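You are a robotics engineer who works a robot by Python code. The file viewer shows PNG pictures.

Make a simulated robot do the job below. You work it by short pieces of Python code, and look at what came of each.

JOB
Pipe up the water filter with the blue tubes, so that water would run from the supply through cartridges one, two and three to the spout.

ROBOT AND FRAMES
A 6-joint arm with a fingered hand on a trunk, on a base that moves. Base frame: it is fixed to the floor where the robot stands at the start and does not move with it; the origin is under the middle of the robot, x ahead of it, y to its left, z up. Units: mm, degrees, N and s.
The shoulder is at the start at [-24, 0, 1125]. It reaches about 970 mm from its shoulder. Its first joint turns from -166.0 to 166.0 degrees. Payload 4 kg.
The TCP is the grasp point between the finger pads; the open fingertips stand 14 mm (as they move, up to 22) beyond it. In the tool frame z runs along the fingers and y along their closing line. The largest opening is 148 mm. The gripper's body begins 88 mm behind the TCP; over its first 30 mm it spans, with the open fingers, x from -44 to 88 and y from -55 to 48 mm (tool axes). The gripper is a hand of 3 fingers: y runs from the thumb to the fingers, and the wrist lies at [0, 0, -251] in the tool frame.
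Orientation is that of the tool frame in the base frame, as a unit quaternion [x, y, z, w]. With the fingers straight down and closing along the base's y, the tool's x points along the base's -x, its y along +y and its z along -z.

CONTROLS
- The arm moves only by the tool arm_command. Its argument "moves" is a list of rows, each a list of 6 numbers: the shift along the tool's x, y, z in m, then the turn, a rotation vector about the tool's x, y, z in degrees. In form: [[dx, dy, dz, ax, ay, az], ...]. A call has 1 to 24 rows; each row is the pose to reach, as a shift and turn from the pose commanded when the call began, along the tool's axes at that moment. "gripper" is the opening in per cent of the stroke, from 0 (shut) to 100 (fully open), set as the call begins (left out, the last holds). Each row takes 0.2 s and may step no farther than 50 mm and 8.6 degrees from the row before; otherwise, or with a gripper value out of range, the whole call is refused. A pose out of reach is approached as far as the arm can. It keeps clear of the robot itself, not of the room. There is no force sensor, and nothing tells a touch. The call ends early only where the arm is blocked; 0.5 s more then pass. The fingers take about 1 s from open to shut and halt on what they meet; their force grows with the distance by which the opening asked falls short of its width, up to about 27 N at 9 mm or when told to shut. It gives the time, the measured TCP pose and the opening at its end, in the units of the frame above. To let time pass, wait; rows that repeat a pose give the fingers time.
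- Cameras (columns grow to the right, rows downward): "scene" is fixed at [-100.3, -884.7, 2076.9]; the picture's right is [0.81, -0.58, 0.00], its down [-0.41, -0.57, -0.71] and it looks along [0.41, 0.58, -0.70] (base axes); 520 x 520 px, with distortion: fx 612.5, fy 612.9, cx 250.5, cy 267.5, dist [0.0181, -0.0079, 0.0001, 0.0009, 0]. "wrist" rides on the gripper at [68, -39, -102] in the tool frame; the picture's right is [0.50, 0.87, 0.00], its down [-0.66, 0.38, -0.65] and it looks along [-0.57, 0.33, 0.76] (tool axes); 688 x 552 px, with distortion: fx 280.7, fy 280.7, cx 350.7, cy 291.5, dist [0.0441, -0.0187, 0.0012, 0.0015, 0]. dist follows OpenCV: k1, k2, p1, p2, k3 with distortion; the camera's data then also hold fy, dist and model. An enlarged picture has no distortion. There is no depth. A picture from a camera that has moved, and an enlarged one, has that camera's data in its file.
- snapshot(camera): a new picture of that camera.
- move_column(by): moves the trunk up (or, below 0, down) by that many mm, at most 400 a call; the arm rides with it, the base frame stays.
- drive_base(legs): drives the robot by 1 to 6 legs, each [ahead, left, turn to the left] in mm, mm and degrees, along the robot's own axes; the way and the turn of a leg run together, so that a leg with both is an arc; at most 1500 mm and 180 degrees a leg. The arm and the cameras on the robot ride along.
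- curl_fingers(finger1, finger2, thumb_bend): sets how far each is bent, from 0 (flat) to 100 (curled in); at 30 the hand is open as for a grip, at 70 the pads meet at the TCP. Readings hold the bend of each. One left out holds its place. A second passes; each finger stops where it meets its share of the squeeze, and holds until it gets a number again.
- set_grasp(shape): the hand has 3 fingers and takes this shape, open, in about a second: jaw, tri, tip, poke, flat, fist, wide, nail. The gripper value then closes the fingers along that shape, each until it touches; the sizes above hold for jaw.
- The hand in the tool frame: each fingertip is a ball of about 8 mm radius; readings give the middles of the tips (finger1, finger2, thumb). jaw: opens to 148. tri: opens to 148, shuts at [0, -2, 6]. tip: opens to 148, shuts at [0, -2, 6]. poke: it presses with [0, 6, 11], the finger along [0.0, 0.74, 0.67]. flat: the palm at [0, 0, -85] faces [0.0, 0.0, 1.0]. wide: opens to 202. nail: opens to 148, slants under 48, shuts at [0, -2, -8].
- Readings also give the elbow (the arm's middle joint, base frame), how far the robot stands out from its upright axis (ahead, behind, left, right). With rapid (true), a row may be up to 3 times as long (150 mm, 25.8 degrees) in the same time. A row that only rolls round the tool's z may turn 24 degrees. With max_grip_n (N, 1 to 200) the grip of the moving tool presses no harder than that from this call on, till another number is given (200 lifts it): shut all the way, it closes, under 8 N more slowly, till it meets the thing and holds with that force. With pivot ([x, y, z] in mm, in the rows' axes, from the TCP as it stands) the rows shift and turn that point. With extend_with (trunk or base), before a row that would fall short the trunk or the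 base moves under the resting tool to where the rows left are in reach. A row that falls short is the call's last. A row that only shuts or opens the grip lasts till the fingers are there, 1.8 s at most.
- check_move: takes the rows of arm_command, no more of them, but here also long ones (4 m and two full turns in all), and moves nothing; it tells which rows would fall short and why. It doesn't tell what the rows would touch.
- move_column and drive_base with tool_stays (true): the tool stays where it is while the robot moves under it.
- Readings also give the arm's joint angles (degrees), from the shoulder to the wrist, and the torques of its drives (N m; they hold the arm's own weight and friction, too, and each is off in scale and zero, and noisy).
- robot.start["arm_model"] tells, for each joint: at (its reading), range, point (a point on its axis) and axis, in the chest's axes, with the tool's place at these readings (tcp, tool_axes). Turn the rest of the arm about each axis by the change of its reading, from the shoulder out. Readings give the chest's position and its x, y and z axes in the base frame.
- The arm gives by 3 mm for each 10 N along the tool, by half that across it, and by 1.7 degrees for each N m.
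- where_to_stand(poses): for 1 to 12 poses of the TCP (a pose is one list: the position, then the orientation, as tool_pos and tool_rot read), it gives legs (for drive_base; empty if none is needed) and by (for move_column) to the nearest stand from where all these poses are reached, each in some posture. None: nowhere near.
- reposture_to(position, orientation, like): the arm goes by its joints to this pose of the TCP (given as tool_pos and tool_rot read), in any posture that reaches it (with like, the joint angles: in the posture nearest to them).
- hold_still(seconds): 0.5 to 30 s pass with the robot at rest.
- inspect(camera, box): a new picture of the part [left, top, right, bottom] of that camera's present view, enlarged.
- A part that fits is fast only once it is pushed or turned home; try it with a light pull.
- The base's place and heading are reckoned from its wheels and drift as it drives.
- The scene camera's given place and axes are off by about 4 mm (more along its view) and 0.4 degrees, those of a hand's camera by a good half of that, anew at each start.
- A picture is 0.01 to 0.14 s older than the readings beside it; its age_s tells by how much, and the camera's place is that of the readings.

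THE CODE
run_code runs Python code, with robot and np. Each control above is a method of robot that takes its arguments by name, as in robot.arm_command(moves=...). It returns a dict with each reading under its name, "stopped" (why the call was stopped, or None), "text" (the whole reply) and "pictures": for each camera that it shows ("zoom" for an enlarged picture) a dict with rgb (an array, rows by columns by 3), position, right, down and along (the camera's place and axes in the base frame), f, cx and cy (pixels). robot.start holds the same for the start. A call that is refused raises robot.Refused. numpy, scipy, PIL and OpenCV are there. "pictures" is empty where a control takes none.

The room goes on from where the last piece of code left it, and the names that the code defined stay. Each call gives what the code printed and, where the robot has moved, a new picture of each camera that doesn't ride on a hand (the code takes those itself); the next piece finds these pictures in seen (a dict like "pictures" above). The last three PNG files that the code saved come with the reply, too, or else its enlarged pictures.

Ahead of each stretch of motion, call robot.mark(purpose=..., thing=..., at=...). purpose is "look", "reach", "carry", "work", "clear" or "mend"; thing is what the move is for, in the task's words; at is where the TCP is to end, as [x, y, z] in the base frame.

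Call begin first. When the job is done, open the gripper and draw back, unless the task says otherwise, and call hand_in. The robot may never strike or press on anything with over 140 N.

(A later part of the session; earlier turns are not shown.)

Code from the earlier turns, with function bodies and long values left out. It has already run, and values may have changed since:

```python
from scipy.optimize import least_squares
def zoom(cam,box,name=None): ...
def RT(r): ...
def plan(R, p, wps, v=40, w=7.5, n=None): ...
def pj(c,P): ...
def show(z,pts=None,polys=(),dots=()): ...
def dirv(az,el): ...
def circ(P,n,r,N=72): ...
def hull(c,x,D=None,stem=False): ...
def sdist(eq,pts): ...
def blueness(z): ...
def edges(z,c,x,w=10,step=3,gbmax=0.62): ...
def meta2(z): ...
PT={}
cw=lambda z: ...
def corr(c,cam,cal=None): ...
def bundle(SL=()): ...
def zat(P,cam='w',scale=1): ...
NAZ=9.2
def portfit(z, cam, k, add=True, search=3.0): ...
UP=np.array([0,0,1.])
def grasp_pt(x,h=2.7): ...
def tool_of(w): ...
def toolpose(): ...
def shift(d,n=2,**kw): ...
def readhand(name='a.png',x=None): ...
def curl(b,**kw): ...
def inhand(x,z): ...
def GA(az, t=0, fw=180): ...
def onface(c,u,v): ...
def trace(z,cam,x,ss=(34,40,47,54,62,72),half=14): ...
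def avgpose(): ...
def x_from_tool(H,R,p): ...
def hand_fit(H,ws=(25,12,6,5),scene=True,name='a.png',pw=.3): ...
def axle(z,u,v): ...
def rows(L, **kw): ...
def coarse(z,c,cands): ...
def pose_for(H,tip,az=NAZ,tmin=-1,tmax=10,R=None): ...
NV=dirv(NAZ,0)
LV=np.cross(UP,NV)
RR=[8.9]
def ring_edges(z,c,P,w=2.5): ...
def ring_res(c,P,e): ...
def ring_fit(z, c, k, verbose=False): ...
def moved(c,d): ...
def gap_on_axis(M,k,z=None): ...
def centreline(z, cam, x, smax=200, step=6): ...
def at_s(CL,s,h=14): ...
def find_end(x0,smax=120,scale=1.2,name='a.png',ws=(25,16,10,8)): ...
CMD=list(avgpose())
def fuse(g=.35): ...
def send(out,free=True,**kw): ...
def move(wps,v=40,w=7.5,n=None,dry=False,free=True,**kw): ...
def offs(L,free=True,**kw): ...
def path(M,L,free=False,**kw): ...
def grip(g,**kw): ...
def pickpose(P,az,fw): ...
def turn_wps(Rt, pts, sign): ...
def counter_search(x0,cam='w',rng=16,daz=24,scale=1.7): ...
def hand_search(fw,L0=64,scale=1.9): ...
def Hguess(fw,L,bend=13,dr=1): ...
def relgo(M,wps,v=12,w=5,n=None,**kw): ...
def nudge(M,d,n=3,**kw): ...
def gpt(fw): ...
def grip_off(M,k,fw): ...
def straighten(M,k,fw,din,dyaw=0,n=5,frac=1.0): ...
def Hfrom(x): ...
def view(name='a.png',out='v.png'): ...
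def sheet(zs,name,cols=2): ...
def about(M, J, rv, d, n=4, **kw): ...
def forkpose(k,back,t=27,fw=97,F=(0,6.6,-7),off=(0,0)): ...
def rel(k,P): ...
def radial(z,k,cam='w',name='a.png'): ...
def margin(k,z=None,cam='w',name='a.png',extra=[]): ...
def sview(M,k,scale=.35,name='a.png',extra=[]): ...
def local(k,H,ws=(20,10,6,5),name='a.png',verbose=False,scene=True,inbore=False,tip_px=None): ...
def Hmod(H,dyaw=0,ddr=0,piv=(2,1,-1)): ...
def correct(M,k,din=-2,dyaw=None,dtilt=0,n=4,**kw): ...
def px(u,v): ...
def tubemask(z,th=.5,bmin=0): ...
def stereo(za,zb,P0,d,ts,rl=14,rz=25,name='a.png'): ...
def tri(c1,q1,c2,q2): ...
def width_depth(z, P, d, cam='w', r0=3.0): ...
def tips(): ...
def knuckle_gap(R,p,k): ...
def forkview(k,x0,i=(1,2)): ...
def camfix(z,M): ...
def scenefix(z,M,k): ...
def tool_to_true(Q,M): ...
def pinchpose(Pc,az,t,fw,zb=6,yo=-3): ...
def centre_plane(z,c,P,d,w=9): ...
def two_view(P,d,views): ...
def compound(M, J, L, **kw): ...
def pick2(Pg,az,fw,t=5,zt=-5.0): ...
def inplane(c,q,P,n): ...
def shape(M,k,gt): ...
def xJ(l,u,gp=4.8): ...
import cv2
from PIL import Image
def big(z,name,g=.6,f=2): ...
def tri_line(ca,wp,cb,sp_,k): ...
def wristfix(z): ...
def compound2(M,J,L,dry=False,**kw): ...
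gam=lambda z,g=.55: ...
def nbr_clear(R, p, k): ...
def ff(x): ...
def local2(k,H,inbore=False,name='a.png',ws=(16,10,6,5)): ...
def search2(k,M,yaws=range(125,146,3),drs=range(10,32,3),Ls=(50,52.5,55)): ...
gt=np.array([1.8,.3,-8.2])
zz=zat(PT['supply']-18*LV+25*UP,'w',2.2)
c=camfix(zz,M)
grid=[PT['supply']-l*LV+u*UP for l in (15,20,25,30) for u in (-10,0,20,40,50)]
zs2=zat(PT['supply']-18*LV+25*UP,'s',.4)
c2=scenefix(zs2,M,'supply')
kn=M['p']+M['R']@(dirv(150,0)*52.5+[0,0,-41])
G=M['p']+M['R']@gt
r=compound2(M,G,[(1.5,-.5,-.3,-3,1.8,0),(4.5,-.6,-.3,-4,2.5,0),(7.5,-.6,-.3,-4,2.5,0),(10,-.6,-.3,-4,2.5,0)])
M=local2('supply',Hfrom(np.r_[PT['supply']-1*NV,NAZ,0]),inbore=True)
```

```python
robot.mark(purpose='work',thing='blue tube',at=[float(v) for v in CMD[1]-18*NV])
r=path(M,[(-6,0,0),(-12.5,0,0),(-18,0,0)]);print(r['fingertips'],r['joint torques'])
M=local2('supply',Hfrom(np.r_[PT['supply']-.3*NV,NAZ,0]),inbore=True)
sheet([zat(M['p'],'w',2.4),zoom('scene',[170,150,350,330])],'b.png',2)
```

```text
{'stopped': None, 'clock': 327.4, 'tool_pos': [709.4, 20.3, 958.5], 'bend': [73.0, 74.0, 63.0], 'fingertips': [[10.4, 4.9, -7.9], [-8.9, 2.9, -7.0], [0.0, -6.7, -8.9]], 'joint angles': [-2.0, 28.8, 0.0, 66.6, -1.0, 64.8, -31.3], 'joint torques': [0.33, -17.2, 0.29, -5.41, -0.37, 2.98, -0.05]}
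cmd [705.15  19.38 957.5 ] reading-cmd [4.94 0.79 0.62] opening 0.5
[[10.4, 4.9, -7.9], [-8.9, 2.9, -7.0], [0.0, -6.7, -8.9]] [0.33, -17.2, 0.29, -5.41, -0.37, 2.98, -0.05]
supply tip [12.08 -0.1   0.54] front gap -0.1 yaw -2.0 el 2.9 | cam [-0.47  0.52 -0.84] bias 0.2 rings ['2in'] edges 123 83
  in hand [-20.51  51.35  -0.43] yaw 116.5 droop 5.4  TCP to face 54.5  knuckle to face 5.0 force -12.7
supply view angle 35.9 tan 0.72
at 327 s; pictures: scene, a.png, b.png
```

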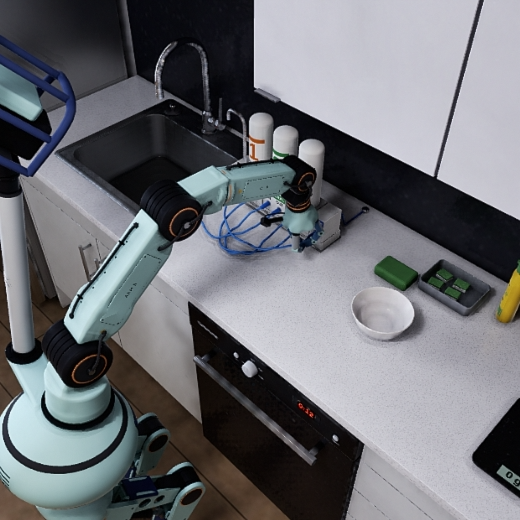

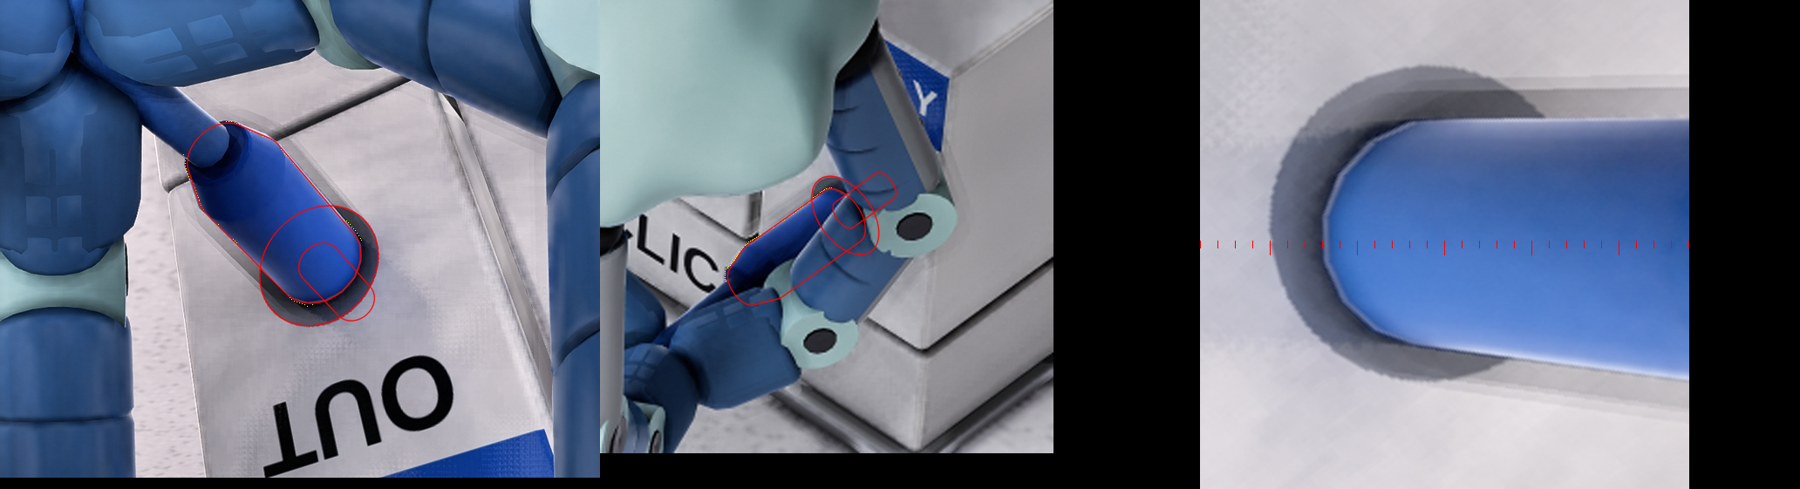

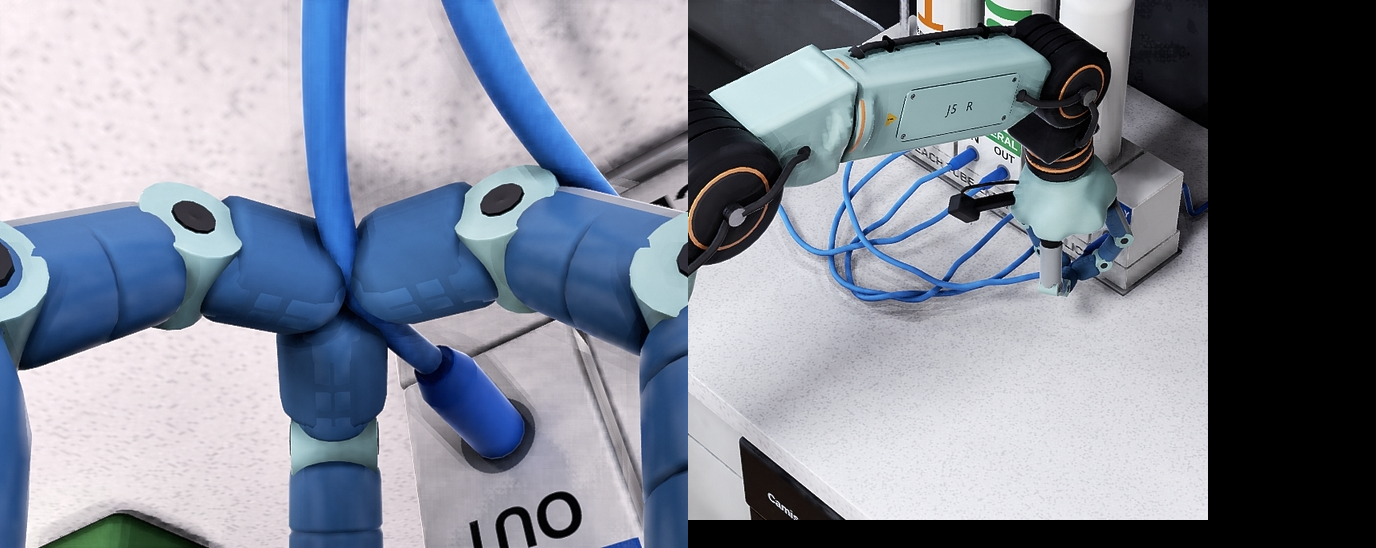

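```python
R0,p0=CMD[0].copy(),CMD[1].copy()
pe=np.array([440.,40,1050])
robot.mark(purpose='clear',thing='blue tube',at=pe.tolist())
r=send([(R0,p0+5.5*NV),(R0,p0+5.5*NV-1*LV),(R0,p0+2*NV-2*LV+6*UP),(R0,p0-6*NV-3*LV+17*UP),(R0,p0-20*NV-3*LV+29*UP)],True,gripper=18)
zc=zoom('scene',[230,190,330,290])
Image.fromarray(zc['rgb']).save('a.png')
out=move([(R0,[600,20,1025]),(R0,pe)],40,7.5,dry=True)
```

```text
{'stopped': None, 'clock': 328.9, 'tool_pos': [687.1, 12.1, 986.5], 'bend': [67.0, 68.0, 57.0], 'fingertips': [[19.8, 11.1, -9.0], [-19.5, 10.8, -8.6], [0.5, -20.9, -7.9]], 'joint angles': [-1.3, 24.0, 0.0, 70.3, -0.7, 66.1, -32.2], 'joint torques': [-0.41, -17.14, 0.58, -9.89, -0.31, -0.13, 0.04]}
cmd [686.19  12.92 986.23] reading-cmd [ 0.87 -0.85 -0.76] opening 27.4
9 rows; q min [ -8. -15.   0.  73.  -4.  61. -32.   0.] max [ -2.  22.   0. 115.  -1.  66. -24.   0.] end [ -8. -15.   0. 115.  -4.  61. -24.   0.]
every row is in reach
fingertips at the last pose, as now bent (base frame): [[438.0, 63.0, 1059.0], [458.0, 31.0, 1062.0], [422.0, 29.0, 1057.0]]
at 329 s; pictures: scene, a.png
```

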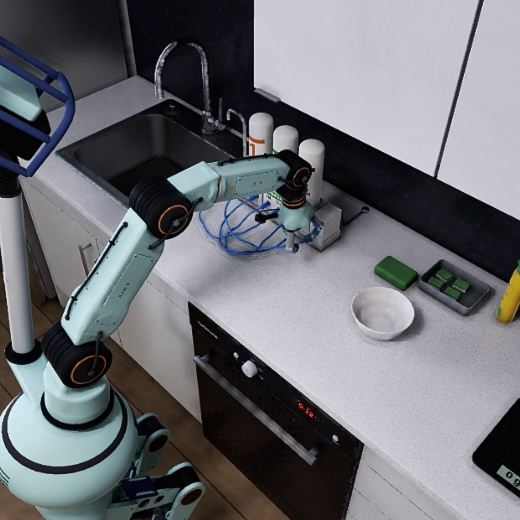

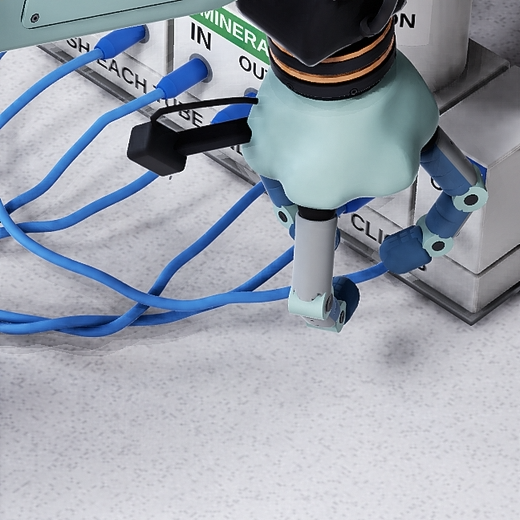

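```python
R,p=toolpose();sheet([zat(p,'w',2.6)],'a.png',1)
```

```text
at 329 s; pictures: a.png
```

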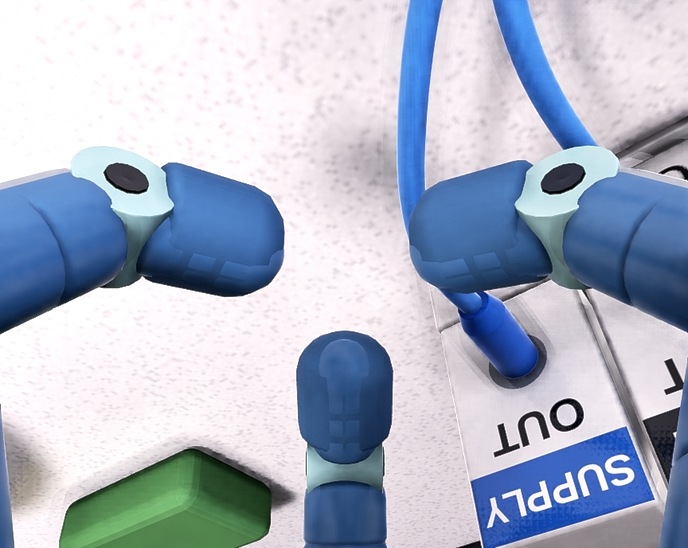

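```python
out=plan(*CMD,[(R0,[600,20,1025]),(R0,pe)],40,7.5)
r=send(out[:3],True)
r=send(out[3:],True,gripper=100)
ims=[radial(zat(PT[k]-10*NV,'s',.3),k,'s') for k in ('spout','1in','1out','3in','3out','2in','2out','supply')]
sheet(ims,'a.png',4)
big(zoom('scene',[190,160,345,270]),'b.png',.9)
Image.fromarray(robot.snapshot(camera='wrist')['pictures']['wrist']['rgb']).save('c.png')
```

```text
{'stopped': None, 'clock': 330.0, 'tool_pos': [617.3, 19.4, 1021.4], 'bend': [68.0, 68.0, 57.0], 'fingertips': [[19.2, 10.2, -8.8], [-19.5, 10.8, -8.6], [0.5, -20.9, -7.9]], 'joint angles': [-2.5, 11.4, 0.0, 85.0, -1.2, 63.9, -30.9], 'joint torques': [0.49, -13.98, 0.72, -9.93, -0.09, -0.11, -0.05]}
cmd [ 617.06   18.79 1020.34] reading-cmd [0.48 1.09 1.08] opening 26.5
{'stopped': None, 'clock': 331.6, 'tool_pos': [440.3, 42.2, 1051.2], 'bend': [30.0, 30.0, 30.0], 'fingertips': [[71.4, 41.7, 6.8], [-71.2, 41.5, 5.7], [-0.2, -82.0, 6.9]], 'joint angles': [-8.9, -15.5, 0.0, 114.4, -4.2, 62.1, -22.9], 'joint torques': [0.56, -6.58, 0.28, -9.4, -0.1, -0.07, -0.08]}
cmd [ 440.08   40.5  1050.18] reading-cmd [0.22 1.43 0.52] opening 148.1
spout view angle 57.3 tan 1.56
1in view angle 56.7 tan 1.52
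1out view angle 56.2 tan 1.49
3in view angle 55.6 tan 1.46
3out view angle 55.1 tan 1.44
2in view angle 54.6 tan 1.41
2out view angle 54.1 tan 1.38
supply view angle 53.5 tan 1.35
at 332 s; pictures: scene, a.png, b.png, c.png
```

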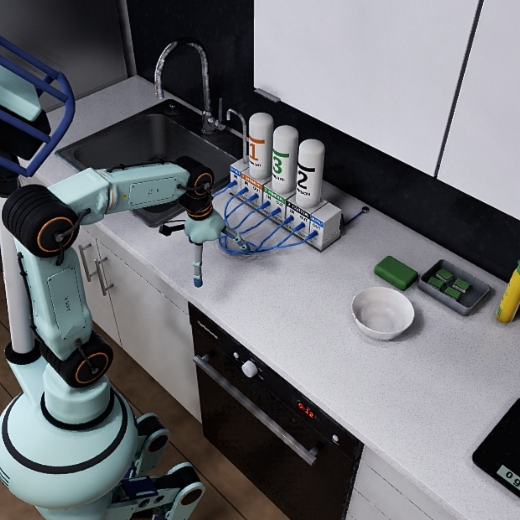

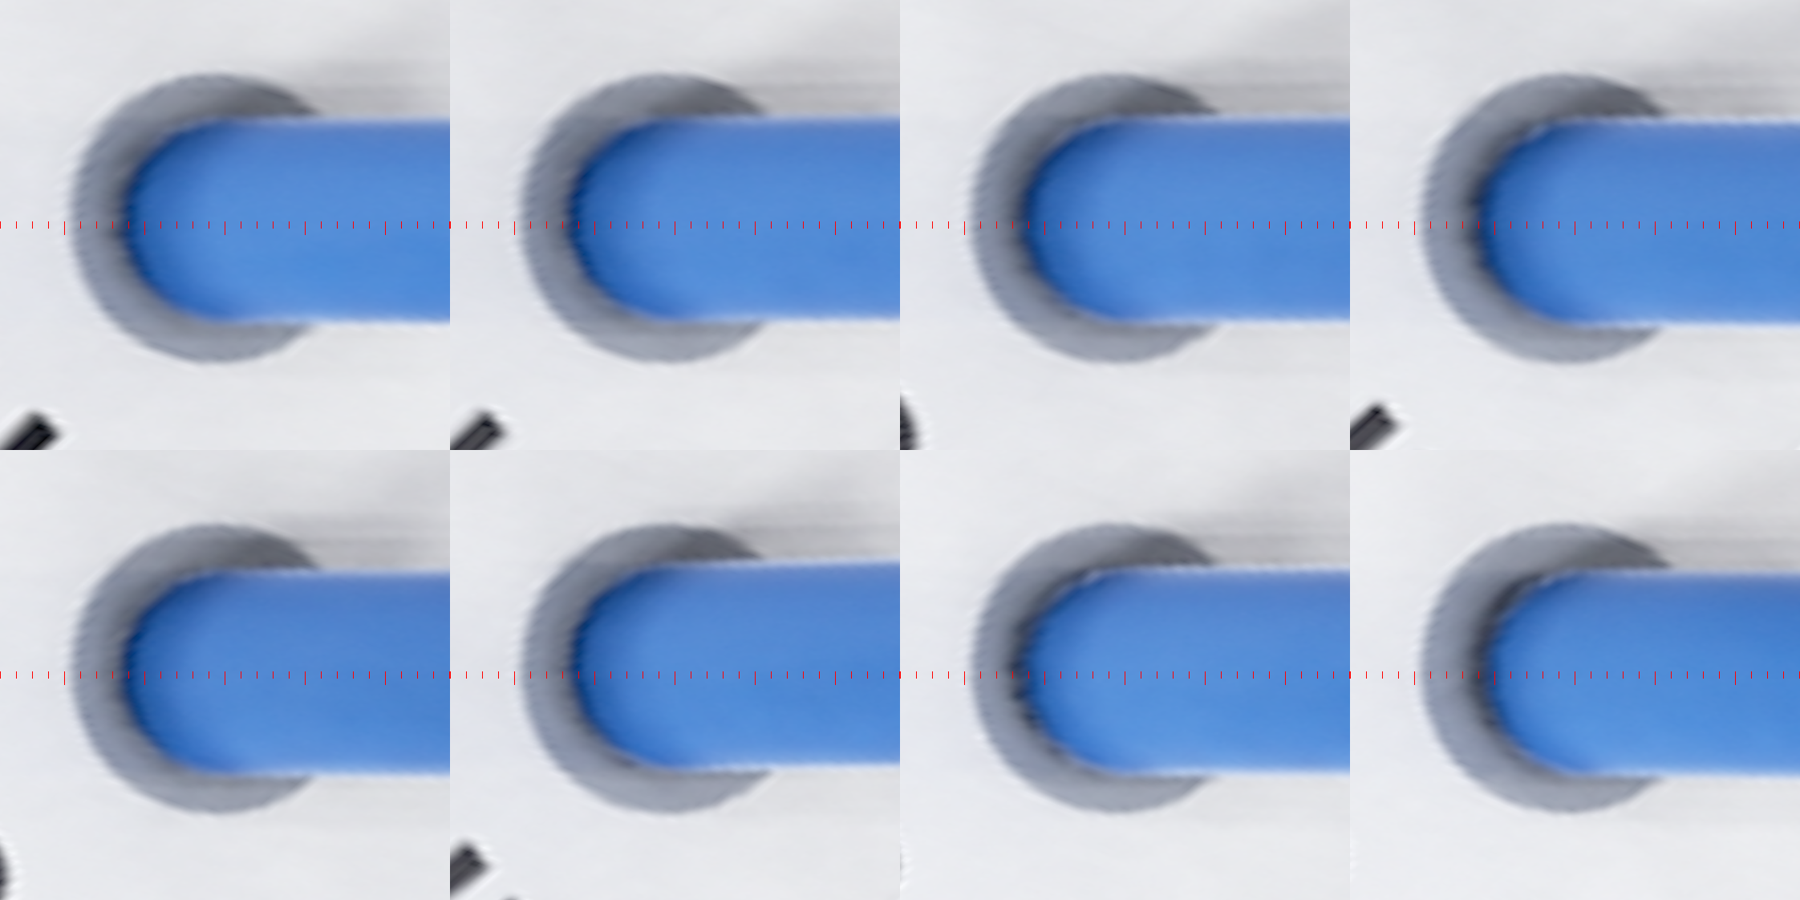

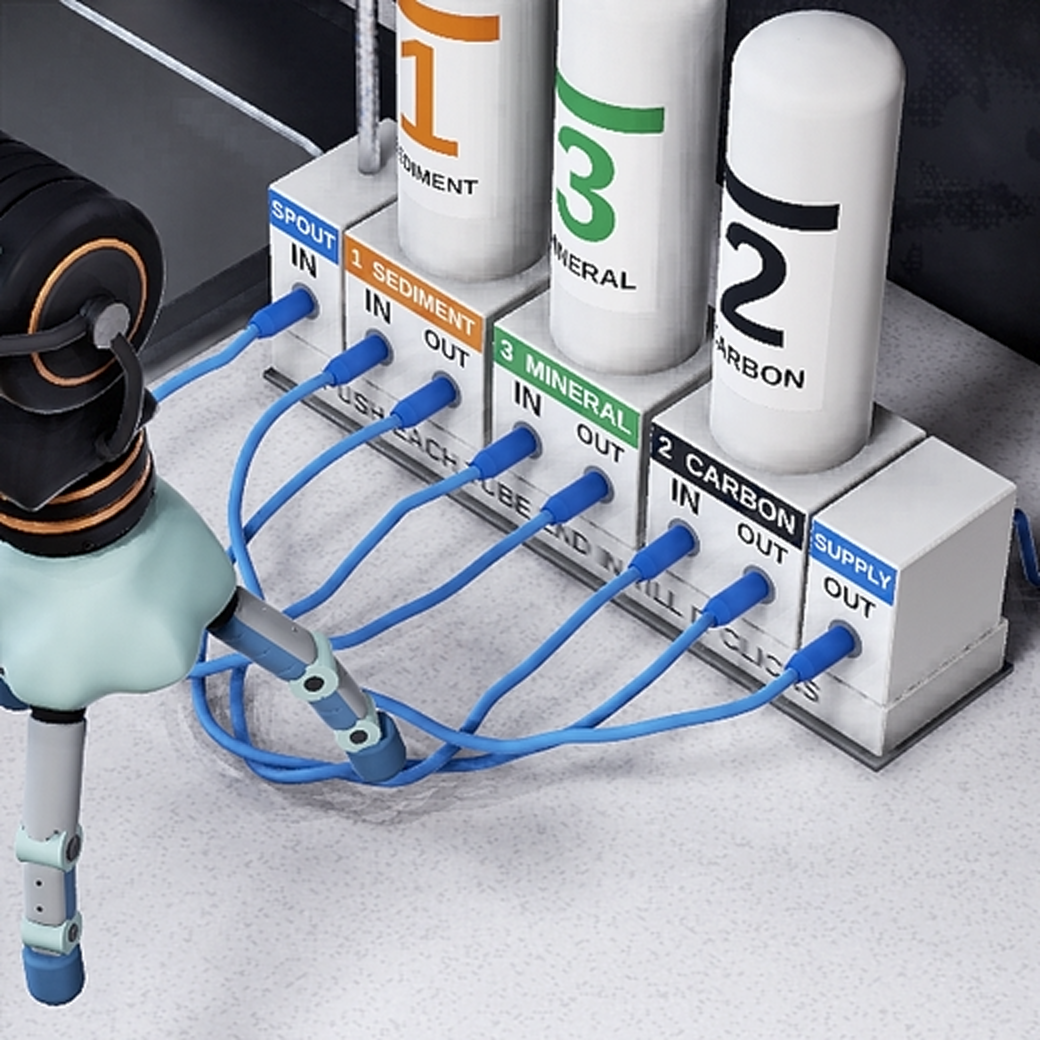

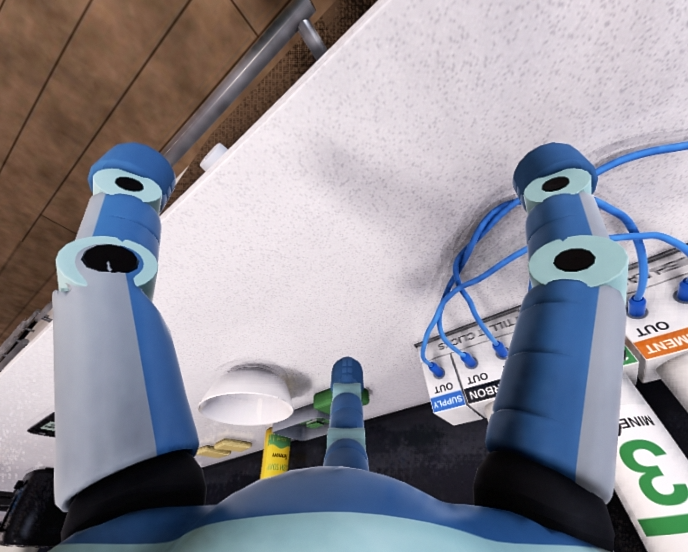

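```python
ims=[]
for k in ('spout','1in','1out','3in','3out','2in','2out','supply'):
    gs=[]
    for rep in range(3):
        z=zat(PT[k]-14*NV,'s',.22);c=corr(meta2(z),'s');x=np.r_[PT[k],NAZ,0]
        im=radial(z,k,'s') if False else None
        for w_ in (8,5):
            e=edges(z,c,x,w_,2,gbmax=.7)
            def f(y):
                n=dirv(y[1],y[2]);xx=np.r_[PT[k]+3*NV-(3+y[0])*n,y[1],y[2]]
                return np.r_[sdist(hull(c,xx)[1],e)-y[3],(y[1]-NAZ)*.3,y[2]*.3]
            y=least_squares(f,[0,NAZ,0,0],loss='soft_l1',f_scale=.7).x;n=dirv(y[1],y[2]);x=np.r_[PT[k]+3*NV-(3+y[0])*n,y[1],y[2]]
        gs.append(y)
    g=np.mean(gs,0);print(k,'gap %.2f yaw %.1f el %.1f bias %.1f'%(g[0],g[1]-NAZ,g[2],g[3]),len(e));ims.append(show(z,None,[hull(c,x)[0],pj(c,circ(PT[k],NV,RR[0]))]))
sheet(ims,'a.png',4)
```

```text
spout gap -1.40 yaw -4.9 el 5.3 bias 0.4 175
1in gap -1.82 yaw -4.7 el 7.2 bias -0.3 168
1out gap -1.73 yaw -5.0 el 7.1 bias -0.2 173
3in gap -1.77 yaw -6.9 el 8.0 bias -0.2 186
3out gap -1.66 yaw -5.2 el 6.3 bias -0.2 189
2in gap -1.70 yaw -2.4 el 7.7 bias -0.3 188
2out gap -1.78 yaw -4.0 el 6.1 bias -0.3 179
supply gap -1.52 yaw -6.4 el 8.6 bias -0.3 183
at 332 s; pictures: a.png
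```

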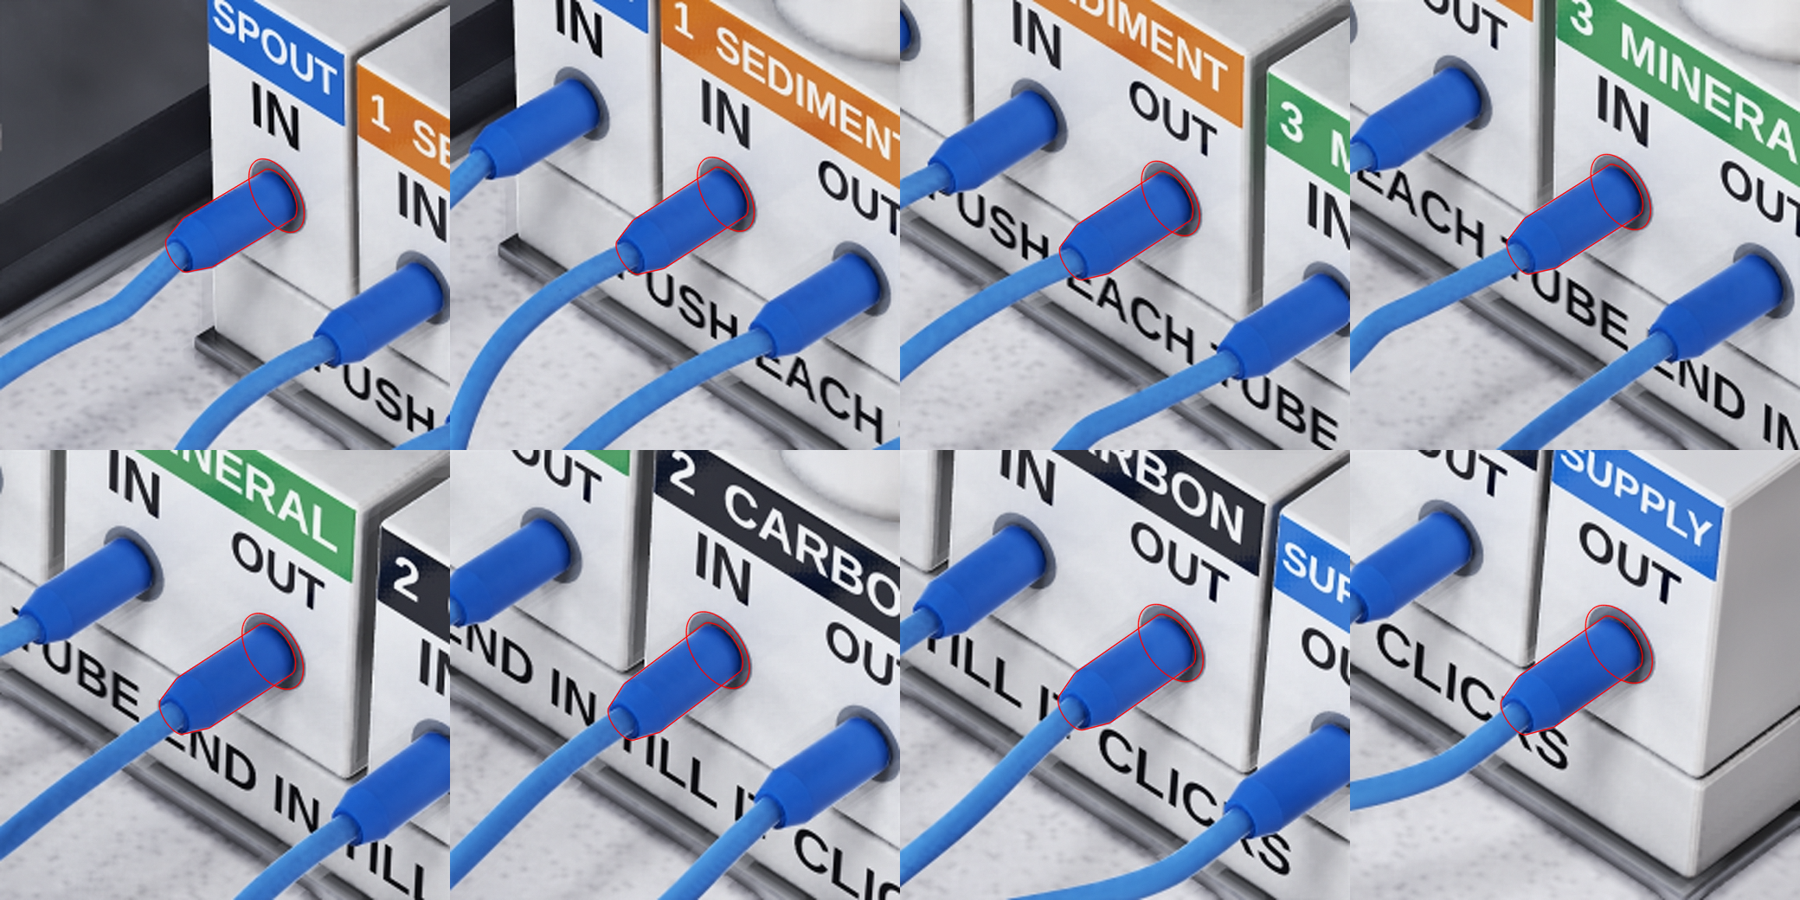

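```python
a=robot.start['pictures']['scene']['rgb'];b=robot.snapshot(camera='scene')['pictures']['scene']['rgb']
d=np.abs(cv2.GaussianBlur(a.astype(float),(0,0),1)-cv2.GaussianBlur(b.astype(float),(0,0),1)).max(2)
Image.fromarray(np.concatenate([a,b,np.repeat(np.clip(d*4,0,255).astype(np.uint8)[:,:,None],3,2)],1)).save('a.png')
```

```text
at 332 s; pictures: a.png
```

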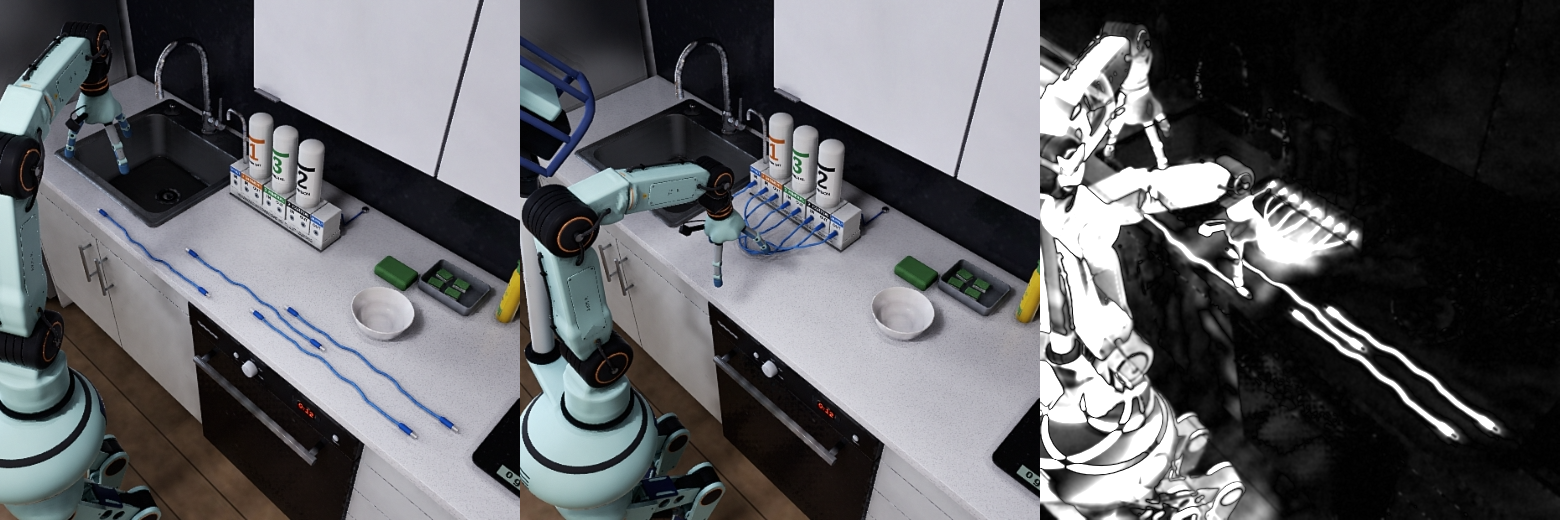

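Request:
hand_in()

```text
Handed in.
```

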